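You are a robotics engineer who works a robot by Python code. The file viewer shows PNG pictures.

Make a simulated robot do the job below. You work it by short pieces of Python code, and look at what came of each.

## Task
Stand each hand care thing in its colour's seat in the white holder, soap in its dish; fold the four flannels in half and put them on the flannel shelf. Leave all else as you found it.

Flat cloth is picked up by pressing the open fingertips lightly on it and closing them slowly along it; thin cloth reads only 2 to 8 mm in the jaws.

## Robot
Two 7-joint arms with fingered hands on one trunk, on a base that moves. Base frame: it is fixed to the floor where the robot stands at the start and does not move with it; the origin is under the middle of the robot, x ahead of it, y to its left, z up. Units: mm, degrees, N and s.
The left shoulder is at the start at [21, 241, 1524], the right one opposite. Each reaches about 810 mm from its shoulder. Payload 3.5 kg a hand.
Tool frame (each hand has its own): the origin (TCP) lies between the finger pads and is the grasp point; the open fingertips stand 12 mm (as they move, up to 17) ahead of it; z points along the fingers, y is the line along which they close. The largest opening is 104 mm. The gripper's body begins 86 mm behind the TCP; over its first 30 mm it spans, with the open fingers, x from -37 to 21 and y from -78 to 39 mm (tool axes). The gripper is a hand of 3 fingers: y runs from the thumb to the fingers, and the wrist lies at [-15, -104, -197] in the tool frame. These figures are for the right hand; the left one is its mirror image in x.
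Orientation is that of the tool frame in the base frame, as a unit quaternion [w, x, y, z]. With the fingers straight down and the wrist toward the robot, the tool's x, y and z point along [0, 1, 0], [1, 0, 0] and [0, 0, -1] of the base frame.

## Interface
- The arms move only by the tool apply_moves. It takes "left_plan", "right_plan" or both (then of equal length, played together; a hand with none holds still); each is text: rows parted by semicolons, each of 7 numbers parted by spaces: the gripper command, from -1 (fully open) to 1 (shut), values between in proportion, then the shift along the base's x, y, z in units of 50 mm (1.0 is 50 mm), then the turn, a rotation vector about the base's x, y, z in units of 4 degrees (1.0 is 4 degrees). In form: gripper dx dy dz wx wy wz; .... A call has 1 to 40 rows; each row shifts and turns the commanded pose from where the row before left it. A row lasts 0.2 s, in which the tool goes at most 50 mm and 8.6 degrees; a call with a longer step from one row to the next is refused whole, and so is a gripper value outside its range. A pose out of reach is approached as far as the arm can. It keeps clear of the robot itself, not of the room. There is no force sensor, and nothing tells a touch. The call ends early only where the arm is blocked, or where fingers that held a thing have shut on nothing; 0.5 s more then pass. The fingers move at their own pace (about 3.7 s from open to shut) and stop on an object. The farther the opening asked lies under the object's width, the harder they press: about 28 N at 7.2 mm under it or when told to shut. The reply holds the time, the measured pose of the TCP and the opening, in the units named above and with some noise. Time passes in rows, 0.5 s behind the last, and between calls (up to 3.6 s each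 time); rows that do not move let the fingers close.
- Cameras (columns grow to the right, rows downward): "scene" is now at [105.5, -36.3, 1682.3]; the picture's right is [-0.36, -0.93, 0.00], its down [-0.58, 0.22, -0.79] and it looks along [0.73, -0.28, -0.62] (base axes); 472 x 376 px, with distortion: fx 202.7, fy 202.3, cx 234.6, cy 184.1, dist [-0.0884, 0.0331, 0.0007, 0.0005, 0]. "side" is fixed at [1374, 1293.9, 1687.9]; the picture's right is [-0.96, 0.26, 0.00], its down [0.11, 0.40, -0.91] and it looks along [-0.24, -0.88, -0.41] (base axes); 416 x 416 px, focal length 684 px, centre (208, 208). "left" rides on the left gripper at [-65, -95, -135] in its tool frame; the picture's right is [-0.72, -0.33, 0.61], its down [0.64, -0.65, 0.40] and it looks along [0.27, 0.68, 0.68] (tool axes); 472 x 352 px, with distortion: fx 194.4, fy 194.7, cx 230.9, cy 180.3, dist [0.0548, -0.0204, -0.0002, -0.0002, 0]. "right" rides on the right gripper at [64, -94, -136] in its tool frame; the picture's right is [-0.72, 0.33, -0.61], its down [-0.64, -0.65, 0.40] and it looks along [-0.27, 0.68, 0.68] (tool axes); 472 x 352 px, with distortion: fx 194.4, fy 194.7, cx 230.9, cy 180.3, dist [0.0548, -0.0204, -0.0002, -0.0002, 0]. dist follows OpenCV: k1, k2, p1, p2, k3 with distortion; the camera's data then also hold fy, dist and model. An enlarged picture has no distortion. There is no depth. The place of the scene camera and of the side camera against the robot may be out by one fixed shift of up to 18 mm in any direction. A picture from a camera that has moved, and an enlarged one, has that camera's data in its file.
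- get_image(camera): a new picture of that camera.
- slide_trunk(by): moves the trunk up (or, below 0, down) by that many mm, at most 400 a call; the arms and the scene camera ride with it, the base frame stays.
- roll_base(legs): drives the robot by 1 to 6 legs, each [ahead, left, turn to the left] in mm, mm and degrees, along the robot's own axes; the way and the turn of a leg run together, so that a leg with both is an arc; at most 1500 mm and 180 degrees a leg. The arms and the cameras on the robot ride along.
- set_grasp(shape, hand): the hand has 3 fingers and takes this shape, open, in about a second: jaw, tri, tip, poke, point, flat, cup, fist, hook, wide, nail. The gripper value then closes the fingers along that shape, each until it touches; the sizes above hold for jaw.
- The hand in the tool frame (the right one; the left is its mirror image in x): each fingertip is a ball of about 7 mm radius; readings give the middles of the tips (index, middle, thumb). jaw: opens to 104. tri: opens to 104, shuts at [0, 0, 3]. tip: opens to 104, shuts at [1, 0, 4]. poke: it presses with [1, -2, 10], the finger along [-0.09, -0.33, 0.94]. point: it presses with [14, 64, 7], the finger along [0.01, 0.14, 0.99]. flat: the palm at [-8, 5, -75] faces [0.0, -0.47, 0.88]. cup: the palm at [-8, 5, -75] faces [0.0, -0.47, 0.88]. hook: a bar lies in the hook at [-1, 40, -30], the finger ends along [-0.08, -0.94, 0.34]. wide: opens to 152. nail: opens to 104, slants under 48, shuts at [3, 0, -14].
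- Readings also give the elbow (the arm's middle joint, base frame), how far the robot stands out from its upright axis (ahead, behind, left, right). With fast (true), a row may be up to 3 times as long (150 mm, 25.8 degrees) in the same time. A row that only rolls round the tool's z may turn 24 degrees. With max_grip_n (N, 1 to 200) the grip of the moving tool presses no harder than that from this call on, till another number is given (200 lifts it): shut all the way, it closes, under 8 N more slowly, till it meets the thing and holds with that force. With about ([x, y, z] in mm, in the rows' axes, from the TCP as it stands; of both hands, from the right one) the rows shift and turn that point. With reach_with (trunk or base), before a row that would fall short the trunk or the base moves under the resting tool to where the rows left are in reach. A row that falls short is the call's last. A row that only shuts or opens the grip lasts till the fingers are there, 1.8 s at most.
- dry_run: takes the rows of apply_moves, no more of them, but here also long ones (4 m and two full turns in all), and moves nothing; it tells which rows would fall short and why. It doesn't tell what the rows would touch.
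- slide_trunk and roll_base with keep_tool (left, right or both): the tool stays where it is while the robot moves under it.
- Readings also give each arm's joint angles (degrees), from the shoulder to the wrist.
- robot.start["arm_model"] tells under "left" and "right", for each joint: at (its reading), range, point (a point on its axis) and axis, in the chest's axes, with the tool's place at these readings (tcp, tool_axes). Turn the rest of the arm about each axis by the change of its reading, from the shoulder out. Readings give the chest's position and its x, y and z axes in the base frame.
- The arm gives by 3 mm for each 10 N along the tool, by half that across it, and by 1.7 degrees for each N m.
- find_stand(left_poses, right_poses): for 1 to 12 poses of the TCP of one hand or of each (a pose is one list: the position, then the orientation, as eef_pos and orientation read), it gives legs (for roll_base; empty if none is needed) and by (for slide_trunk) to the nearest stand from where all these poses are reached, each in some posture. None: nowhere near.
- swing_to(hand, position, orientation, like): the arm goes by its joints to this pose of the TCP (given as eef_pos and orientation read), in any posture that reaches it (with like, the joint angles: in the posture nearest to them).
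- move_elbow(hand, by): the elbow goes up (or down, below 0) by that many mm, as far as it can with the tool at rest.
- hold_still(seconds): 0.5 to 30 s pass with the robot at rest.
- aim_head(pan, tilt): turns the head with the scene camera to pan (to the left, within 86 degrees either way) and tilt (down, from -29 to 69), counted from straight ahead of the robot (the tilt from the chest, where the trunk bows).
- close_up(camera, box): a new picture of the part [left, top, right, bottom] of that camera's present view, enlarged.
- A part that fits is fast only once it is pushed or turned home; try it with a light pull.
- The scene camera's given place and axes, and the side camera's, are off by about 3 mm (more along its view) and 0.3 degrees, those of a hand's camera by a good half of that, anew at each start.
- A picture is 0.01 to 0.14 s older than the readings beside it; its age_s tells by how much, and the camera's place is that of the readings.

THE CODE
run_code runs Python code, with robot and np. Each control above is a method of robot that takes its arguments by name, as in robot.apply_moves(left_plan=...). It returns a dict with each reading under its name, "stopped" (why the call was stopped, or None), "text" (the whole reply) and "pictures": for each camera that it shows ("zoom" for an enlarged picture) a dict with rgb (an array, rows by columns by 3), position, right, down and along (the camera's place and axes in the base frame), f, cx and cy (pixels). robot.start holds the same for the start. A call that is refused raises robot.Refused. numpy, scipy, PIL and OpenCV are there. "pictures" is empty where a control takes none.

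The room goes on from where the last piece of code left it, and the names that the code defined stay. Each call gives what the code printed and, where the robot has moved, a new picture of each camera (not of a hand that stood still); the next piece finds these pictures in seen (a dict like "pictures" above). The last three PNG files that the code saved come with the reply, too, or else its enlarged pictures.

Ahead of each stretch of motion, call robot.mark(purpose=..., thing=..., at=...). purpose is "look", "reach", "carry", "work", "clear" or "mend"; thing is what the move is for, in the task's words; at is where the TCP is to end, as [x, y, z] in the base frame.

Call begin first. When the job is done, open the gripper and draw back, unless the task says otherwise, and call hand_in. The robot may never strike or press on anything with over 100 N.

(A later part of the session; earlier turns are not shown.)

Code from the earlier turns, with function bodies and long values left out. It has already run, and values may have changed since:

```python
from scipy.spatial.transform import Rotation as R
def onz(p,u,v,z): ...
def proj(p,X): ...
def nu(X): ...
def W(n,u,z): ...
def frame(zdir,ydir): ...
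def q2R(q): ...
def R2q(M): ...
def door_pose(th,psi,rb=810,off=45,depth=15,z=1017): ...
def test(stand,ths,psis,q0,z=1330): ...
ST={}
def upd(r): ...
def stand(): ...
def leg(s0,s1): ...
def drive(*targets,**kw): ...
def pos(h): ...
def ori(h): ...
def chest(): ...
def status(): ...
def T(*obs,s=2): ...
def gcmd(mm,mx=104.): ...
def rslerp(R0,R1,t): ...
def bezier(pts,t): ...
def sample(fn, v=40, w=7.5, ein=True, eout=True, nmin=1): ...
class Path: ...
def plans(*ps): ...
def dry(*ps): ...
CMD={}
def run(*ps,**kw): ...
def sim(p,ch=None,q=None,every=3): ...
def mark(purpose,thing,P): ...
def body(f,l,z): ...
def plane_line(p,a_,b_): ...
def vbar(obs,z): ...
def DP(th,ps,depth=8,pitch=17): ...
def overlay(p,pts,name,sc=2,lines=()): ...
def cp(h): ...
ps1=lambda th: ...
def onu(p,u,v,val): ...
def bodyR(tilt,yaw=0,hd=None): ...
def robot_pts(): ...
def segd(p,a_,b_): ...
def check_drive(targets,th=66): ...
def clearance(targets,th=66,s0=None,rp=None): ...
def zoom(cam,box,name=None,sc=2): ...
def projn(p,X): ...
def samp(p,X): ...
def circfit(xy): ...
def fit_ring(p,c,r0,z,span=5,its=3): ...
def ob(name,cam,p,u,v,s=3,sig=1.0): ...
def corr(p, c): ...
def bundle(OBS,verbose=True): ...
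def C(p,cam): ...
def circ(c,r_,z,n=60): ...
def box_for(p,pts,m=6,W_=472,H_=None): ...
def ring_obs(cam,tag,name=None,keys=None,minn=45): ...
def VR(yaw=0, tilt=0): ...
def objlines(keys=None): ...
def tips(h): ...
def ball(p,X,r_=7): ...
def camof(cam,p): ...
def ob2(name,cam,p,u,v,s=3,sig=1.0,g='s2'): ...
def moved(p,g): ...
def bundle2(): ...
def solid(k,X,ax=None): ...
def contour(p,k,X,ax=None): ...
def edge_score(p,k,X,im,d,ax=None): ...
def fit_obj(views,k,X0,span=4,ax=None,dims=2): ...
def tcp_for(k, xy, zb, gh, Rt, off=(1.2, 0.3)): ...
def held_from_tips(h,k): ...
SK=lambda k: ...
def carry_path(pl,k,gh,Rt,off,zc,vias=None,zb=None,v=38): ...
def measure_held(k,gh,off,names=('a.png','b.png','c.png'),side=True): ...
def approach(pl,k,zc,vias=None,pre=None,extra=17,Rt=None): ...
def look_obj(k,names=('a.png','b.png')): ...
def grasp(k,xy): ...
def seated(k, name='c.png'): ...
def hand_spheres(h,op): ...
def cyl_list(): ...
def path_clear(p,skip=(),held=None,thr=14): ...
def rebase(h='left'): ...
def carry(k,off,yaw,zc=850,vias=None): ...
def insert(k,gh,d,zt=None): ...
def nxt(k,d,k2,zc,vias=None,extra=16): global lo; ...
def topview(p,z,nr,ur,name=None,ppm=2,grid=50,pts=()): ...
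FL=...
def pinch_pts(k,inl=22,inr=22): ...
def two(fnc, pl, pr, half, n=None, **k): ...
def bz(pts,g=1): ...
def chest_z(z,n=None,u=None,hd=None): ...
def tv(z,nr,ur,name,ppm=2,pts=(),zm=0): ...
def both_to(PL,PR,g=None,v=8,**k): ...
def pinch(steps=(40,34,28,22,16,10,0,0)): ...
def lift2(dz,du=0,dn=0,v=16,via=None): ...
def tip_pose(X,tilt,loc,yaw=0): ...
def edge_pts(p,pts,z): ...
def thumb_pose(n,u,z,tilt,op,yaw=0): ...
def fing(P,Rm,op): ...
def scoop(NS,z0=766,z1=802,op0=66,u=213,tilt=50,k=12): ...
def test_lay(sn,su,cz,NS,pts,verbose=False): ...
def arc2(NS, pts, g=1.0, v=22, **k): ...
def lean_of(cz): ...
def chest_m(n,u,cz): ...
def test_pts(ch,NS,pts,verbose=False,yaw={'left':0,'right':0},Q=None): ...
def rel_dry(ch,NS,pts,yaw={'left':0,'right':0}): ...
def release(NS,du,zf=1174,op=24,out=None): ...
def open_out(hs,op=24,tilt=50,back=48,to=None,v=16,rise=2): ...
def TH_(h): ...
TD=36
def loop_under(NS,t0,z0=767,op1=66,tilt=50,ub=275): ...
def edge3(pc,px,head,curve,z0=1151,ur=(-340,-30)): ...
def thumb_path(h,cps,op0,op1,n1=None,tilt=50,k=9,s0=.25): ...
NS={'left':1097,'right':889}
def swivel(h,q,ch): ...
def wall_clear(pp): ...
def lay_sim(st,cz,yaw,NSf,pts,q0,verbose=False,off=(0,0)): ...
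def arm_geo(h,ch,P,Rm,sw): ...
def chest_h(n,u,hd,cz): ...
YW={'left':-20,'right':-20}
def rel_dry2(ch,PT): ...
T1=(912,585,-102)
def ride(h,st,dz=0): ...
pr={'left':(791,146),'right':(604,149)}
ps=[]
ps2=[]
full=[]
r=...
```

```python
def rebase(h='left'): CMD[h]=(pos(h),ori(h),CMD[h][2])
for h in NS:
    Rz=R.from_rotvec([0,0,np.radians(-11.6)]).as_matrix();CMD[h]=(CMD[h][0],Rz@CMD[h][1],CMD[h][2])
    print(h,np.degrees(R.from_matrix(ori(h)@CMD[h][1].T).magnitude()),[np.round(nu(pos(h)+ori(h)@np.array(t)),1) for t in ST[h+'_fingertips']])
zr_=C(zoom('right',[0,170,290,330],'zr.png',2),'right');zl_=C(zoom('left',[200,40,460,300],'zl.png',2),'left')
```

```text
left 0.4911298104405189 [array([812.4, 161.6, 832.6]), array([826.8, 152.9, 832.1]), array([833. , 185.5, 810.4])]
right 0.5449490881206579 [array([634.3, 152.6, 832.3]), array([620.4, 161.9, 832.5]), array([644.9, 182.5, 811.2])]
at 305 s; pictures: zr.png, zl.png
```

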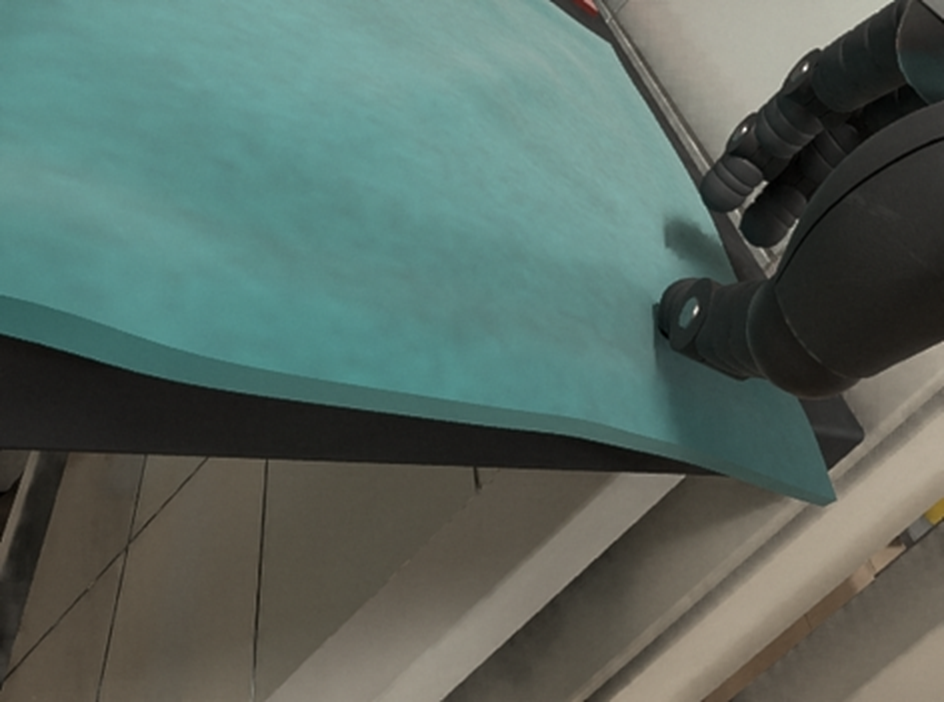

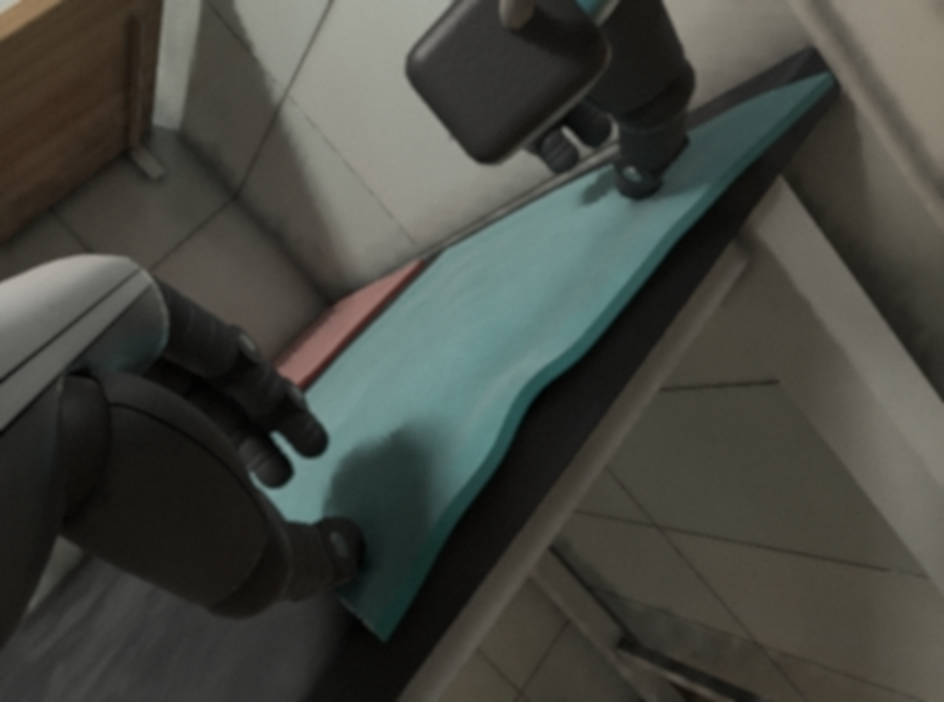

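```python
print('R corner',T((zr_,832,503),(zl_,832,78)))
for z in(798,802,805):
    print(z,'L',[np.round(nu(onz(zl_,x/2,y/2,z)))[:2] for x,y in[(385,638),(340,598),(435,535),(490,455),(525,392),(580,340),(660,245),(720,185),(830,76)]])
    print(z,'R',[np.round(nu(onz(zr_,x/2,y/2,z)))[:2] for x,y in[(835,500),(800,400),(750,465),(660,440),(560,415),(350,385),(180,355),(10,297)]])
```

```text
R corner (array([601.2, 227.4, 799.1]), array([0.3, 0.3]))
798 L [array([846., 215.]), array([845., 184.]), array([815., 204.]), array([784., 201.]), array([756., 195.]), array([732., 201.]), array([683., 204.]), array([652., 211.]), array([595., 224.])]
798 R [array([595., 226.]), array([581., 194.]), array([629., 217.]), array([660., 212.]), array([686., 208.]), array([725., 207.]), array([746., 205.]), array([762., 200.])]
802 L [array([846., 221.]), array([845., 192.]), array([817., 211.]), array([788., 208.]), array([761., 202.]), array([738., 208.]), array([691., 211.]), array([662., 218.]), array([608., 230.])]
802 R [array([605., 228.]), array([591., 198.]), array([637., 220.]), array([666., 215.]), array([691., 211.]), array([728., 210.]), array([747., 209.]), array([763., 204.])]
805 L [array([847., 226.]), array([846., 198.]), array([819., 216.]), array([790., 213.]), array([764., 207.]), array([742., 213.]), array([697., 216.]), array([669., 222.]), array([617., 234.])]
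805 R [array([611., 230.]), array([598., 201.]), array([642., 222.]), array([670., 217.]), array([694., 214.]), array([730., 213.]), array([749., 211.]), array([763., 207.])]
at 305 s; pictures: none, as the robot has not moved
```

```python
a_,b_=cp('left'),cp('right')
for p,du in((a_,12.5),(b_,8)): p.to(p.P0+W(0,du,-1),via=[p.P0+W(0,0,-1.5)],v=5,nmin=5)
mark('carry','teal flannel',a_.end[0]);r=run(a_,b_)
for h in NS: print(h,[np.round(nu(pos(h)+ori(h)@np.array(t)),1) for t in ST[h+'_fingertips']])
zr_=C(zoom('right',[0,170,290,330],'zr.png',2),'right');zl_=C(zoom('left',[200,40,460,300],'zl.png',2),'left')
zz=tv(805,(540,920),(-80,280),'tv.png',2.4)
```

```text
left 5 rows; at [827.6 185.7 824.1] err [ 0.6 -1.1  1.8] rot err 0.5 open 25.7
right 5 rows; at [640.2 178.2 824.9] err [ 0.3 -1.8  2.3] rot err 0.5 open 26.0
left [array([813.8, 173.4, 832.5]), array([828.3, 164.7, 832. ]), array([836.6, 196.9, 810.4])]
right [array([635.9, 159.7, 833.1]), array([622. , 168.9, 833.2]), array([648.4, 190.1, 810.7])]
at 307 s; pictures: scene, right, left, side, zr.png, zl.png, tv.png
```

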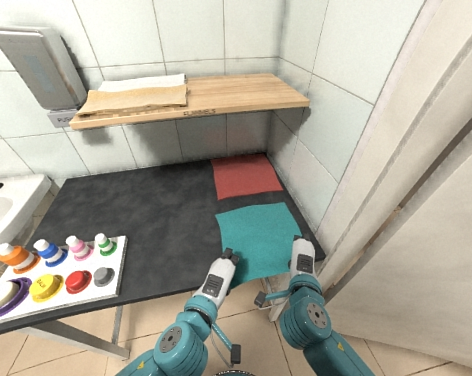

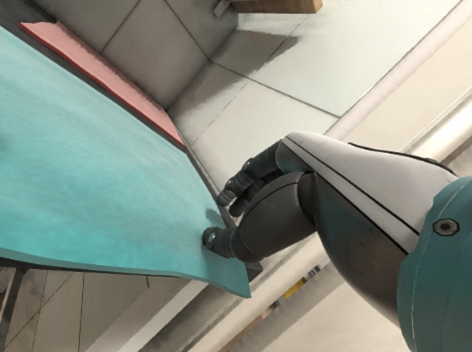

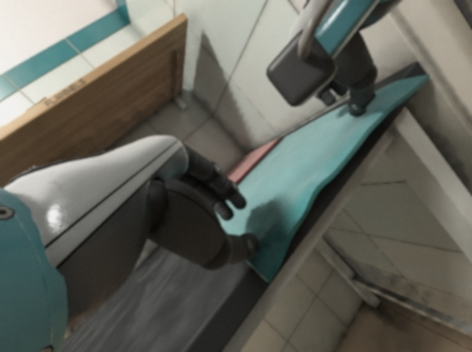

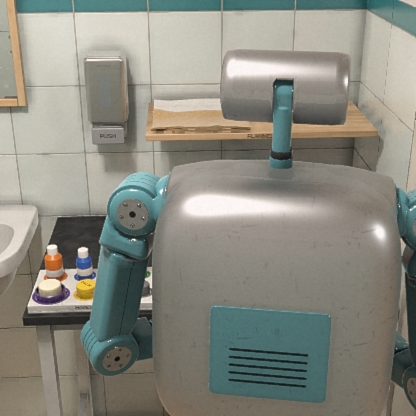

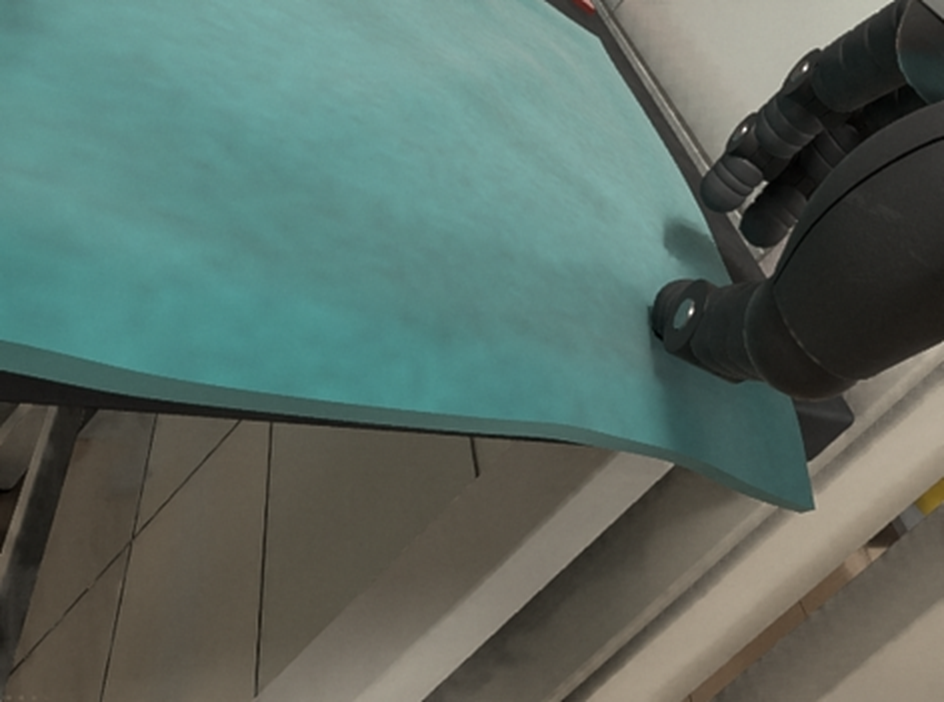

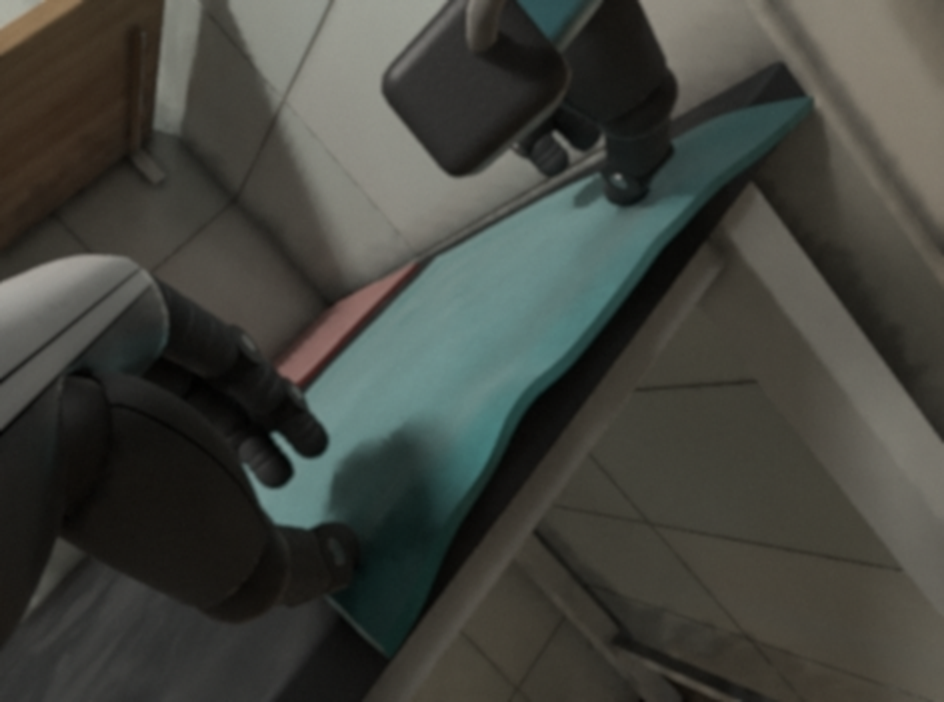

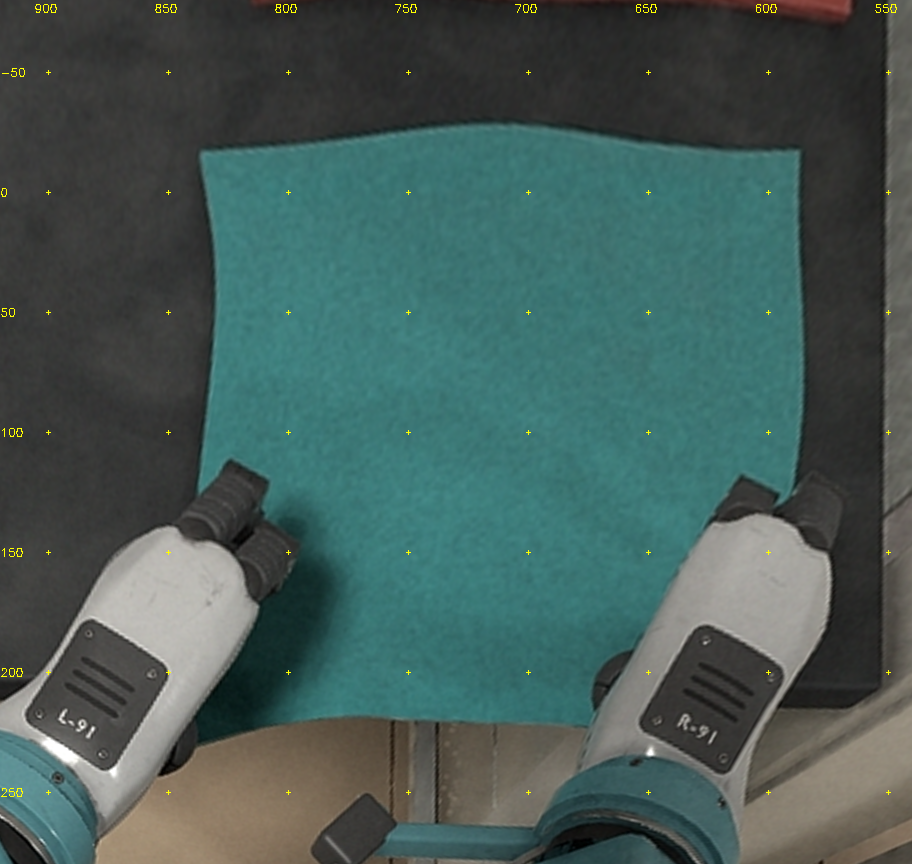

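```python
print('R corner',T((zr_,812,510),(zl_,811,102)))
print('L',[np.round(nu(onz(zl_,x/2,y/2,z))) for x,y,z in[(390,655,795),(390,655,800),(330,600,804)]],'R',[np.round(nu(onz(zr_,x/2,y/2,z))) for x,y,z in[(795,402,804)]])
def tilt_yaw(Rm):
    z=nu(Rm[:,2]);return np.degrees(np.arccos(-z[2])),np.degrees(np.arctan2(z[0],-z[1]))
def loop_under2(NS,YW,z0=766,op1=66,tilt=50,ub=272):
    ps=[]
    for h,n1 in NS.items():
        p=cp(h);t0,y0=tilt_yaw(p.R0);op0=(1-p.g0)*52;T0=nu(p.P0+p.R0@np.array([0,-op0/2-7.5,3.3]))
        for dz in(6,13): p.L.append((p.P0+[0,0,dz],p.R0,p.g0))
        cps=[(T0[1],T0[2]+13),(T0[1]+10,T0[2]+27),(ub,832),(ub+20,z0-6),(250,z0),(213,z0)]
        def f(t,cps=cps,T0=T0,n1=n1,op0=op0,t0=t0,y0=y0,y1=YW[h]):
            x=bezier(cps,t);s=np.clip((t-.03)/.6,0,1);op=op0+(op1-op0)*s;tl=t0+(tilt-t0)*s
            P,Rm=thumb_pose(T0[0]+(n1-T0[0])*s,x[0],x[1],tl,op,y0+(y1-y0)*s);return P,Rm,gcmd(op)
        p.fn(f,v=10,w=4,ein=False);ps.append(p)
    return ps
NS={'left':830,'right':627}
ps=loop_under2(NS,YW)
for P,Rm,g in ps[1].L:
    op=(1-g)*52;print(np.round(nu(P)),'th',np.round(nu(P+Rm@[0,-op/2-7.5,3.3])),'fi',np.round(fing(P,Rm,op)),round(op))
dry(*ps);[path_clear(p) for p in ps]
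```

```text
R corner (array([607.7, 233.6, 795.7]), array([0.7, 0.7]))
L [array([850., 228., 795.]), array([850., 236., 800.]), array([849., 204., 804.])] R [array([600., 207., 804.])]
[640. 180. 829.] th [647. 192. 814.] fi [630. 165. 836.] 24
[640. 180. 836.] th [647. 192. 821.] fi [630. 165. 843.] 24
[638. 187. 842.] th [645. 200. 826.] fi [628. 170. 851.] 28
[635. 196. 844.] th [643. 210. 827.] fi [625. 177. 855.] 33
[633. 205. 845.] th [641. 221. 825.] fi [622. 185. 858.] 37
[630. 214. 843.] th [639. 231. 822.] fi [620. 193. 858.] 41
[628. 223. 840.] th [637. 241. 816.] fi [617. 201. 857.] 46
[626. 231. 835.] th [635. 250. 809.] fi [615. 208. 854.] 50
[624. 238. 828.] th [632. 258. 800.] fi [613. 213. 850.] 55
[621. 241. 819.] th [629. 262. 788.] fi [610. 214. 845.] 62
[619. 238. 811.] th [627. 260. 777.] fi [609. 211. 838.] 66
[619. 231. 804.] th [627. 253. 771.] fi [609. 203. 832.] 66
[619. 222. 801.] th [627. 244. 768.] fi [609. 194. 829.] 66
[619. 212. 799.] th [627. 234. 766.] fi [609. 185. 827.] 66
[619. 203. 799.] th [627. 225. 766.] fi [609. 175. 827.] 66
[619. 195. 799.] th [627. 217. 766.] fi [609. 167. 827.] 66
[619. 191. 799.] th [627. 213. 766.] fi [609. 164. 827.] 66
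17 rows: left hand would fall short: row 6, 7, 8 (row 6: the arm would meet the robot's body; short by 5.0 mm and 1.0 degrees; another posture of the arm reaches the last pose; with reach_with the robot looks for a place from which the rows are in reach)
left fingertips at the last pose, as now bent (base frame): [[831.0, 9.0, 811.0], [845.0, 0.0, 810.0], [851.0, 27.0, 783.0]]
right fingertips at the last pose, as now bent (base frame): [[643.0, 44.0, 810.0], [628.0, 53.0, 810.0], [652.0, 69.0, 781.0]]
clearance {}
clearance {}
at 307 s; pictures: scene, side
```

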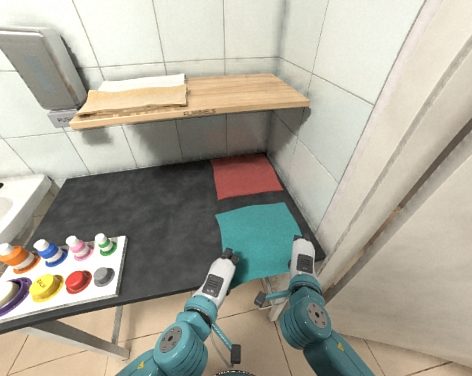

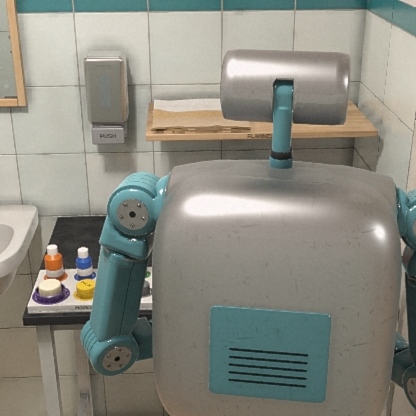

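```python
def loop_under2(NS,YW,z0=767,op1=66,tilt=50,ub=258,st=.35):
    ps=[]
    for h,n1 in NS.items():
        p=cp(h);t0,y0=tilt_yaw(p.R0);op0=(1-p.g0)*52;T0=nu(p.P0+p.R0@np.array([0,-op0/2-7.5,3.3]))
        for dz in(6,12): p.L.append((p.P0+[0,0,dz],p.R0,p.g0))
        cps=[(T0[1],T0[2]+12),(T0[1]+14,T0[2]+18),(ub,826),(ub+20,z0-4),(245,z0),(213,z0)]
        def f(t,cps=cps,T0=T0,n1=n1,op0=op0,t0=t0,y0=y0,y1=YW[h]):
            x=bezier(cps,t);s=np.clip((t-.03)/.65,0,1);s2=np.clip(t/st,0,1);op=op0+(op1-op0)*s;tl=t0+(tilt-t0)*s2
            P,Rm=thumb_pose(T0[0]+(n1-T0[0])*s,x[0],x[1],tl,op,y0+(y1-y0)*s2);return P,Rm,gcmd(op)
        p.fn(f,v=10,w=4,ein=False);ps.append(p)
    return ps
ps=loop_under2(NS,YW)
for P,Rm,g in ps[1].L:
    op=(1-g)*52;print(np.round(nu(P)),'th',np.round(nu(P+Rm@[0,-op/2-7.5,3.3])),'fi',np.round(fing(P,Rm,op)),round(op))
print([len(p.L) for p in ps]);dry(*ps)
```

```text
[640. 180. 829.] th [647. 192. 814.] fi [630. 165. 836.] 24
[640. 180. 835.] th [647. 192. 820.] fi [630. 165. 842.] 24
[639. 186. 838.] th [646. 198. 822.] fi [630. 170. 847.] 27
[637. 194. 840.] th [644. 208. 822.] fi [628. 176. 852.] 31
[635. 203. 840.] th [642. 217. 820.] fi [626. 184. 855.] 36
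[633. 212. 839.] th [639. 227. 817.] fi [625. 192. 856.] 40
[632. 221. 836.] th [637. 236. 811.] fi [624. 200. 855.] 44
[629. 228. 831.] th [635. 245. 804.] fi [621. 205. 852.] 49
[626. 232. 823.] th [632. 251. 794.] fi [617. 208. 847.] 55
[622. 233. 815.] th [629. 253. 784.] fi [612. 207. 841.] 61
[619. 228. 808.] th [627. 250. 775.] fi [609. 200. 836.] 66
[619. 220. 803.] th [627. 242. 770.] fi [609. 193. 831.] 66
[619. 211. 801.] th [627. 233. 768.] fi [609. 184. 829.] 66
[619. 202. 800.] th [627. 224. 767.] fi [609. 175. 828.] 66
[619. 195. 800.] th [627. 217. 767.] fi [609. 167. 828.] 66
[619. 191. 800.] th [627. 213. 767.] fi [609. 164. 828.] 66
[15, 16]
16 rows: every row is in reach
left fingertips at the last pose, as now bent (base frame): [[831.0, 9.0, 812.0], [845.0, 0.0, 811.0], [851.0, 27.0, 784.0]]
right fingertips at the last pose, as now bent (base frame): [[643.0, 44.0, 811.0], [628.0, 53.0, 811.0], [652.0, 69.0, 782.0]]
at 307 s; pictures: scene, side
```

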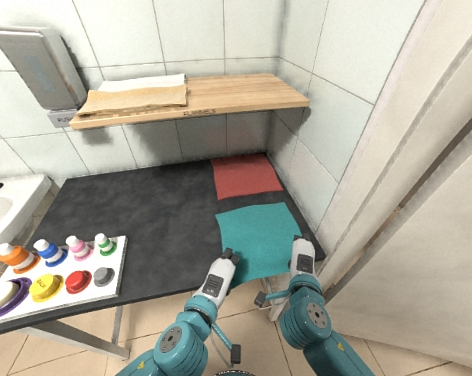

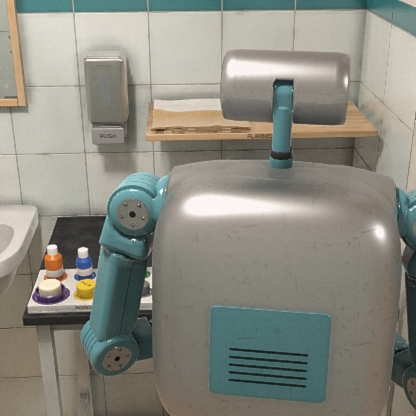

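```python
mark('reach','teal flannel',ps[0].end[0]);r=run(*ps,max_grip_n=15)
zl_=zoom('left',[170,130,330,290],'zl.png',1);zr_=zoom('right',[142,130,302,290],'zr.png',1)
zz=tv(805,(540,920),(-80,280),'tv.png',2.4);status()
```

```text
left 16 rows; at [822.  191.  799.1] err [ 0.   0.1 -1. ] rot err 0.6 open 64.2
right 16 rows; at [618.8 191.1 799.6] err [-0.2  0.2 -0.5] rot err 0.8 open 65.8
t 310.6 stand [ 909.1  576.7 -101.7] chest [ 901.4  531.7 1197.5] lean 7.7 out [480.0, 240.0, 330.0, 420.0] trunk [-292.0, 462.0]
left [822.  191.  799.1] z [-27. -72. -64.] y [-22. -60.  77.] open 64.2 q [-2.2, 9.9, -55.4, 99.4, -92.7, -47.2, 93.7] elbow [1167.8  493.2  895. ]
right [618.8 191.1 799.6] z [-27. -71. -65.] y [-21. -61.  76.] open 65.8 q [-10.3, 24.7, -32.8, 109.3, -85.0, -46.1, 99.3] elbow [564.8 646.2 921. ]
at 311 s; pictures: scene, right, left, side, zl.png, zr.png, tv.png
```

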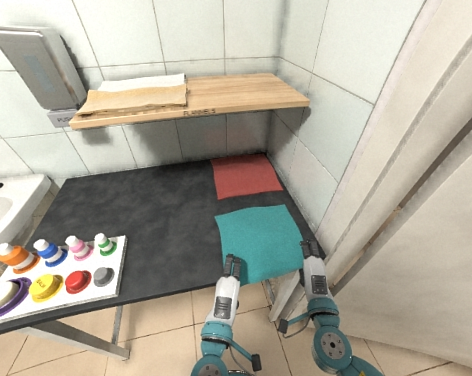

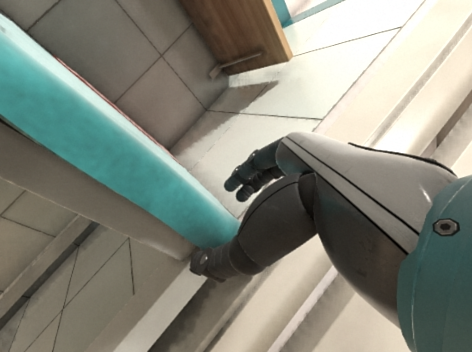

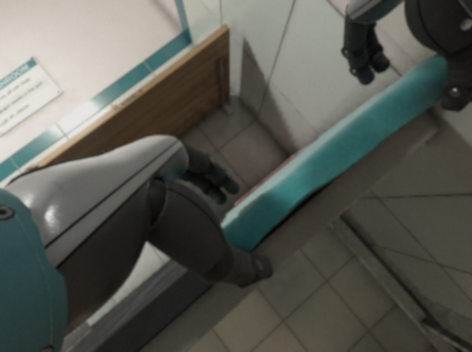

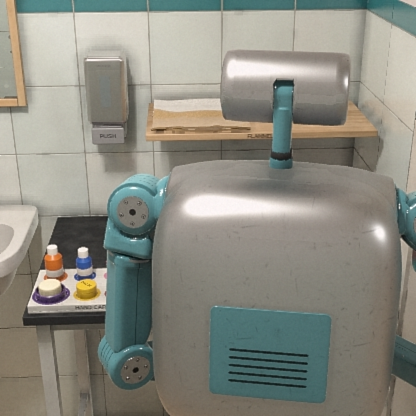

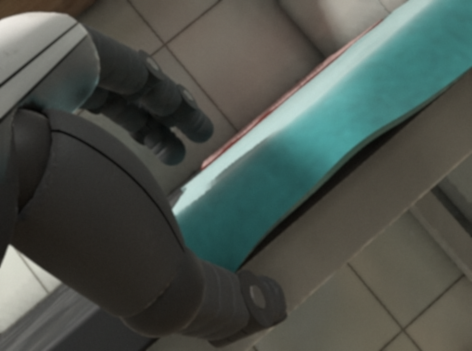

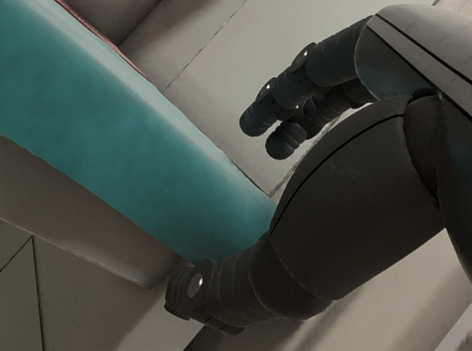

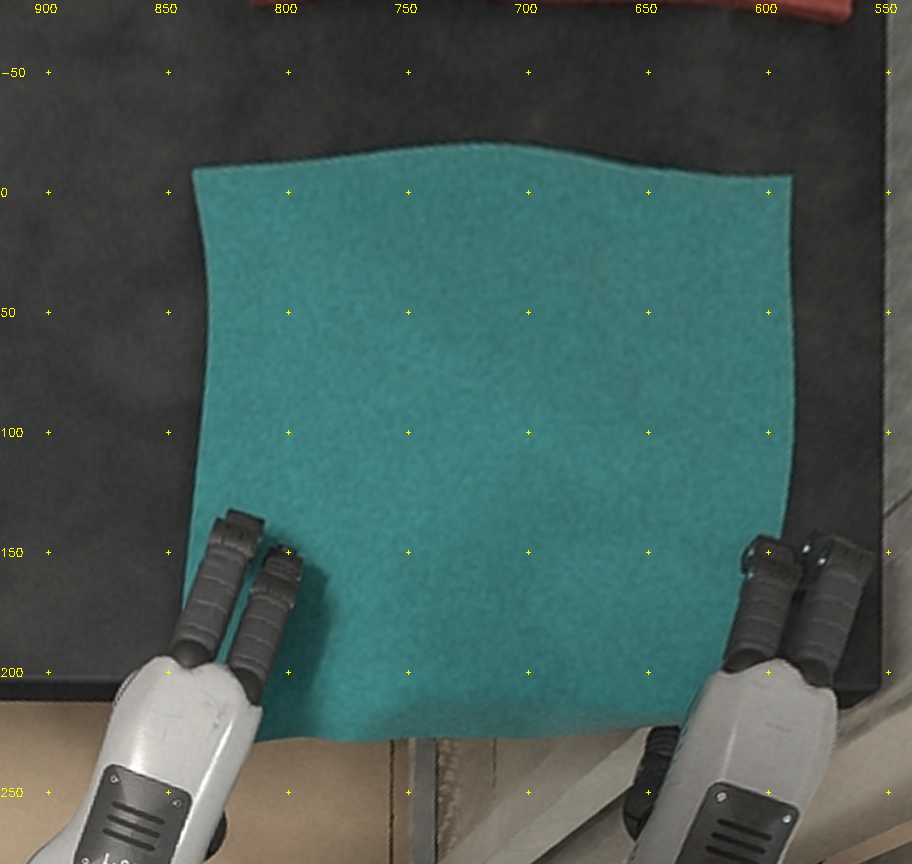

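```python
zl2_=C(zoom('left',[372,40,472,150],'zl.png',2),'left');zr_=C(zoom('right',[60,150,280,310],'zr.png',2),'right')
for h in NS: print(h,[np.round(nu(pos(h)+ori(h)@np.array(t)),1) for t in ST[h+'_fingertips']])
```

```text
left [array([807.1, 165.9, 827.1]), array([822.2, 160.3, 827. ]), array([830. , 213.5, 766.2])]
right [array([614.6, 161.9, 828.2]), array([598.8, 167.9, 828. ]), array([626.8, 214. , 766.6])]
at 311 s; pictures: zl.png, zr.png
```

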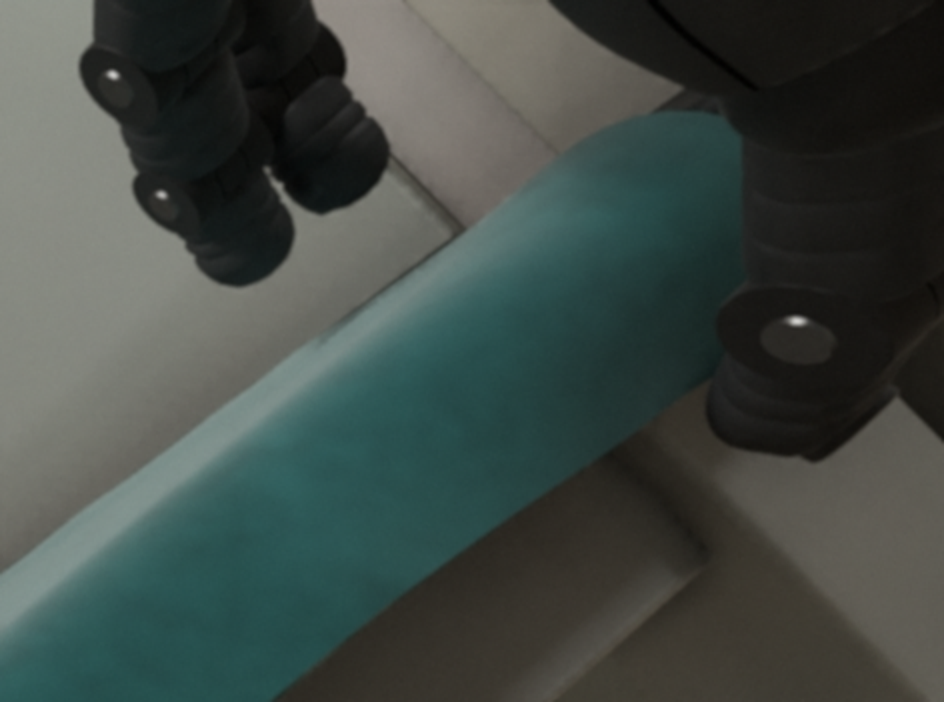

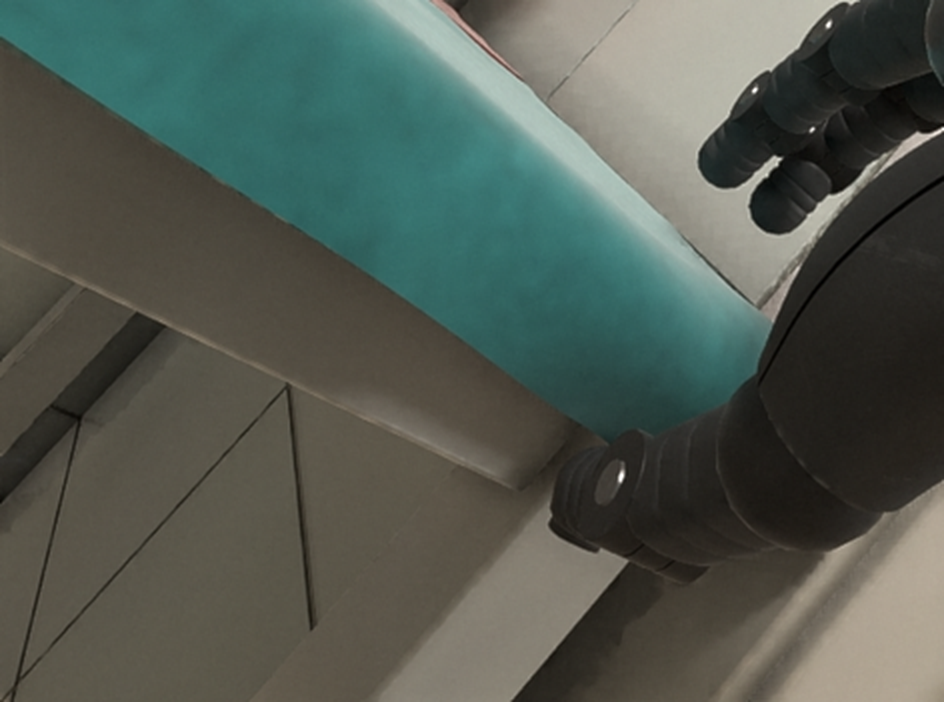

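```python
def edge2(pa,pxa,pb,poly,ur=(180,250)):
    poly=np.array(poly,float)/2;res=[]
    for (x,y) in pxa:
        best=None
        for u_ in np.arange(*ur,.5):
            X=onu(pa,x/2,y/2,u_);c=proj(pb,X);d=1e9
            for A,B in zip(poly[:-1],poly[1:]):
                t=np.clip((c-A)@(B-A)/((B-A)@(B-A)),0,1);d=min(d,np.linalg.norm(A+t*(B-A)-c))
            if best is None or d<best[0]: best=(d,nu(X))
        res.append((np.round(best[1],1),round(best[0],1)))
    return res
print(edge2(zr_,[(300,233),(400,297),(480,352),(560,410),(608,442)],zl2_,[(130,820),(275,700),(420,582),(560,480),(715,378),(800,330)]))
for u_ in(200,205,210,215,220): print(u_,np.round(nu(onu(zr_,608/2,442/2,u_)),1),np.round(nu(onu(zl2_,715/2,378/2,u_)),1),np.round(nu(onu(zr_,480/2,352/2,u_)),1))
```

```text
[(array([701.3, 226.5, 781.1]), np.float64(0.0)), (array([685.7, 225. , 780.1]), np.float64(0.1)), (array([669.9, 223. , 778.5]), np.float64(0.0)), (array([648.6, 218.5, 775.4]), np.float64(0.1)), (array([629.4, 211. , 772.1]), np.float64(0.0))]
200 [619.2 200.  768.2] [614.4 200.  768.7] [655.1 200.  770.8]
205 [623.8 205.  770. ] [620.6 205.  770.2] [658.3 205.  772.5]
210 [628.5 210.  771.8] [626.7 210.  771.6] [661.5 210.  774.2]
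215 [633.1 215.  773.5] [632.8 215.  773.1] [664.8 215.  775.9]
220 [637.8 220.  775.3] [639.  220.  774.5] [668.  220.  777.5]
at 311 s; pictures: none, as the robot has not moved
```

```python
def thumb_path(h,cps,op0,op1,tilt=50,k=9,s0=.25,p=None,vb=False):
    p=cp(h) if p is None else p;P0,R0,_=p.end;T0=nu(P0+R0@np.array([0,-op0/2-7.5,3.3]));cps=[(T0[1],T0[2])]+cps
    for i in range(1,k+1):
        t=i/k;x=bezier(cps,t);op=op0+(op1-op0)*np.clip((t-s0)/(1-s0),0,1)
        P,Rm=thumb_pose(T0[0],x[0],x[1],tilt,op,YW[h]);p.L.append((P,Rm,gcmd(op) if op>4.1 else 1.))
        if vb: print(h,np.round(x),round(op),'fing',np.round(fing(P,Rm,op)[1:]))
    return p
b_=thumb_path('right',[(213,757),(209,757)],66,66,k=3,vb=True).wait(1)
a_=thumb_path('left',[(212,763),(211,763)],66,66,k=3).wait(1)
thumb_path('right',[(207,766),(218,770),(217,791)],66,36,k=8,s0=.2,p=b_,vb=True)
thumb_path('left',[(210,768),(215,774),(214,791)],66,36,k=8,s0=.2,p=a_)
dry(a_,b_)
mark('mend','teal flannel',b_.end[0]);r=run(a_,b_)
zl_=zoom('left',[170,130,330,290],'zl.png',1);zr_=zoom('right',[142,130,302,290],'zr.png',1)
zz=tv(805,(540,920),(-80,280),'tv.png',2.4)
```

```text
right [213. 761.] 66 fing [163. 822.]
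right [211. 758.] 66 fing [162. 819.]
right [209. 757.] 66 fing [160. 818.]
right [209. 760.] 66 fing [159. 821.]
right [210. 763.] 64 fing [161. 823.]
right [211. 766.] 59 fing [165. 822.]
right [213. 770.] 55 fing [170. 822.]
right [214. 773.] 50 fing [175. 822.]
right [216. 778.] 45 fing [179. 823.]
right [217. 784.] 41 fing [183. 825.]
right [217. 791.] 36 fing [186. 829.]
12 rows: every row is in reach
left fingertips at the last pose, as now bent (base frame): [[829.0, 7.0, 840.0], [844.0, -2.0, 840.0], [862.0, 49.0, 779.0]]
right fingertips at the last pose, as now bent (base frame): [[642.0, 45.0, 840.0], [627.0, 54.0, 840.0], [664.0, 93.0, 779.0]]
left 12 rows; at [825.4 201.8 811.5] err [ 0.1  0.8 -1.2] rot err 0.7 open 35.1
right 12 rows; at [622.5 204.2 811.4] err [ 0.2  0.2 -1.3] rot err 0.8 open 37.7
at 314 s; pictures: scene, right, left, side, zl.png, zr.png, tv.png
```

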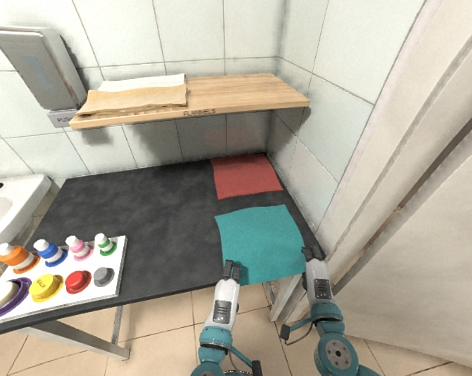

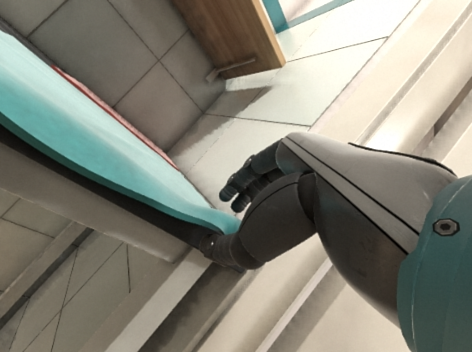

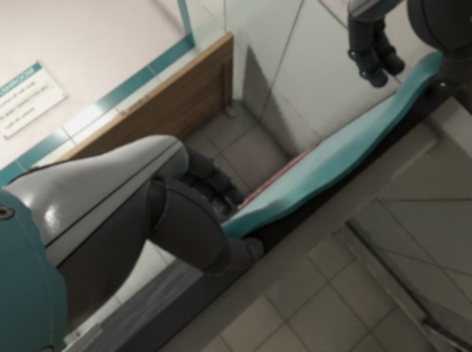

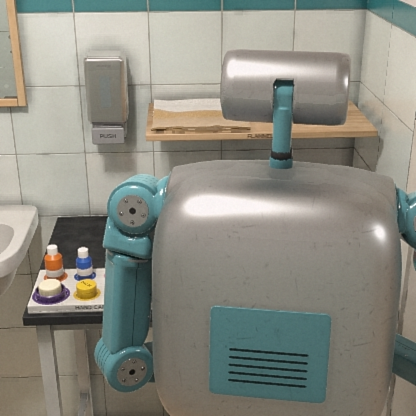

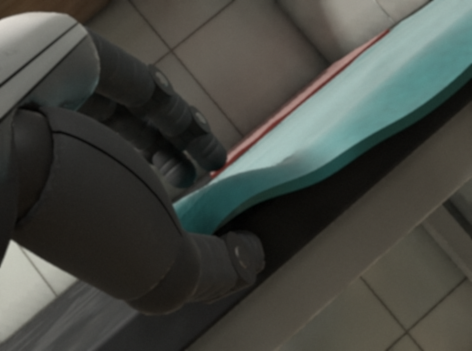

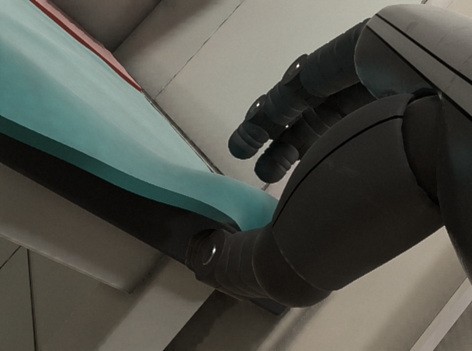

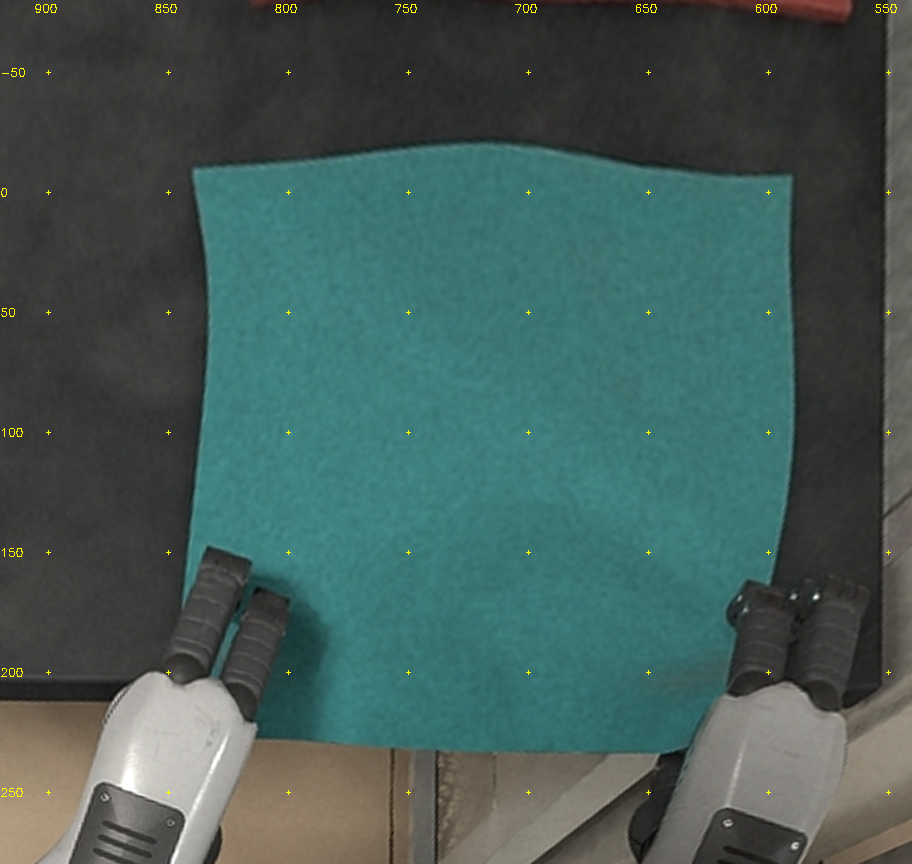

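```python
a_=thumb_path('left',[(215,800),(213,803)],36,4,k=6,s0=0).wait(2,g=1.)
b_=thumb_path('right',[(218,800),(216,803)],36,4,k=6,s0=0).wait(2,g=1.)
mark('reach','teal flannel',a_.end[0]);r=run(a_,b_,max_grip_n=15)
print(ST['left_fingertips'],ST['right_fingertips'])
zl_=zoom('left',[170,130,330,290],'zl.png',1);zr_=zoom('right',[142,130,302,290],'zr.png',1)
L1_=(995,380,-103);print(nu(ride('left',L1_,292)),nu(ride('right',L1_,292)))
```

```text
left 8 rows; at [828.5 210.1 812.2] err [-0.3  0.4 -0.2] rot err 0.7 open 0.0
right 8 rows; at [625.8 212.9 812.3] err [ 0.   0.2 -0.1] rot err 0.8 open 0.0
[[-6.1, 6.7, 5.1], [10.5, 3.5, 4.1], [0.0, -11.6, 3.9]] [[6.1, 5.2, 4.4], [-11.3, 2.9, 4.9], [0.7, -13.0, 4.2]]
[ 906.1   15.3 1104.2] [ 703.5   22.7 1104.3]
at 317 s; pictures: scene, right, left, side, zl.png, zr.png
```

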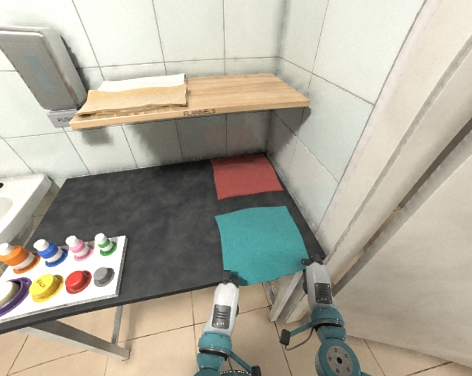

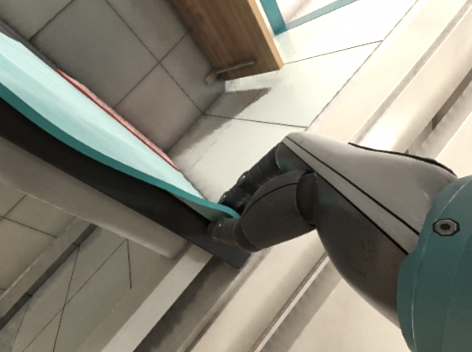

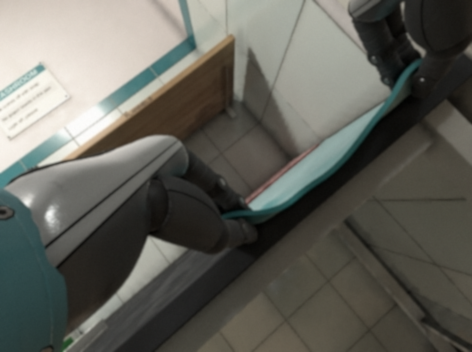

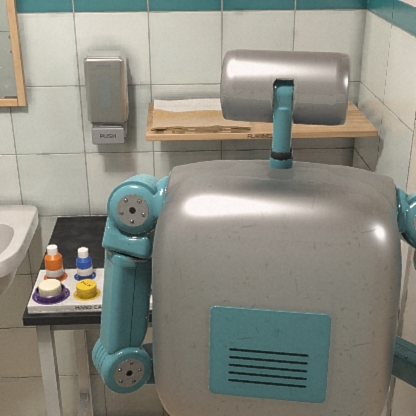

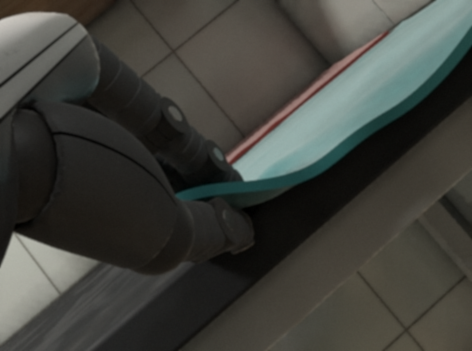

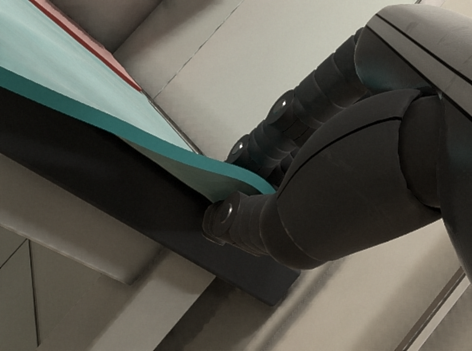

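```python
mark('carry','teal flannel',ride('left',L1_,292))
r=upd(robot.slide_trunk(by=292));status()
ok=not r.get('stopped') and all(ST[h+'_fingertips'][2][1]<-9.5 for h in NS)
print(ST['left_fingertips'],ST['right_fingertips'],ok)
if ok: drive(L1_);status()
```

```text
t 320.6 stand [ 909.1  576.7 -101.7] chest [ 910.6  576.4 1489.4] lean 0.4 out [430.0, 240.0, 320.0, 380.0] trunk [-584.0, 170.0]
left [ 828.8  210.  1103. ] z [-27. -72. -64.] y [-22. -60.  77.] open 0.0 q [-8.8, 7.8, -50.8, 99.7, -90.2, -42.4, 90.4] elbow [1167.5  534.  1188. ]
right [ 625.9  213.1 1103.2] z [-27. -72. -64.] y [-21. -60.  77.] open 0.0 q [-18.5, 16.0, -24.1, 108.4, -86.8, -35.8, 94.7] elbow [ 615.2  688.4 1203. ]
[[-7.2, 4.3, 4.3], [12.9, 1.1, 4.4], [-0.3, -9.9, 4.3]] [[4.1, 3.0, 4.5], [-12.8, 1.5, 5.4], [-0.8, -10.7, 3.8]] True
legs [[173.8, 126.0, -1.3]]
stand [ 995.1  380.5 -102.7]
t 323.1 stand [ 995.1  380.5 -102.7] chest [ 993.9  379.9 1489.5] lean 0.4 out [430.0, 240.0, 320.0, 380.0] trunk [-584.0, 171.0]
left [ 903.2   15.4 1103.7] z [-29. -71. -64.] y [-23. -60.  77.] open 0.0 q [-8.8, 7.8, -50.8, 99.8, -90.1, -42.4, 90.3] elbow [1249.8  330.6 1189. ]
right [ 700.7   23.6 1103.7] z [-28. -71. -64.] y [-23. -60.  77.] open 0.0 q [-18.5, 15.9, -23.9, 108.8, -85.8, -35.6, 93.8] elbow [ 701.8  499.1 1203. ]
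at 323 s; pictures: scene, right, left, side
```

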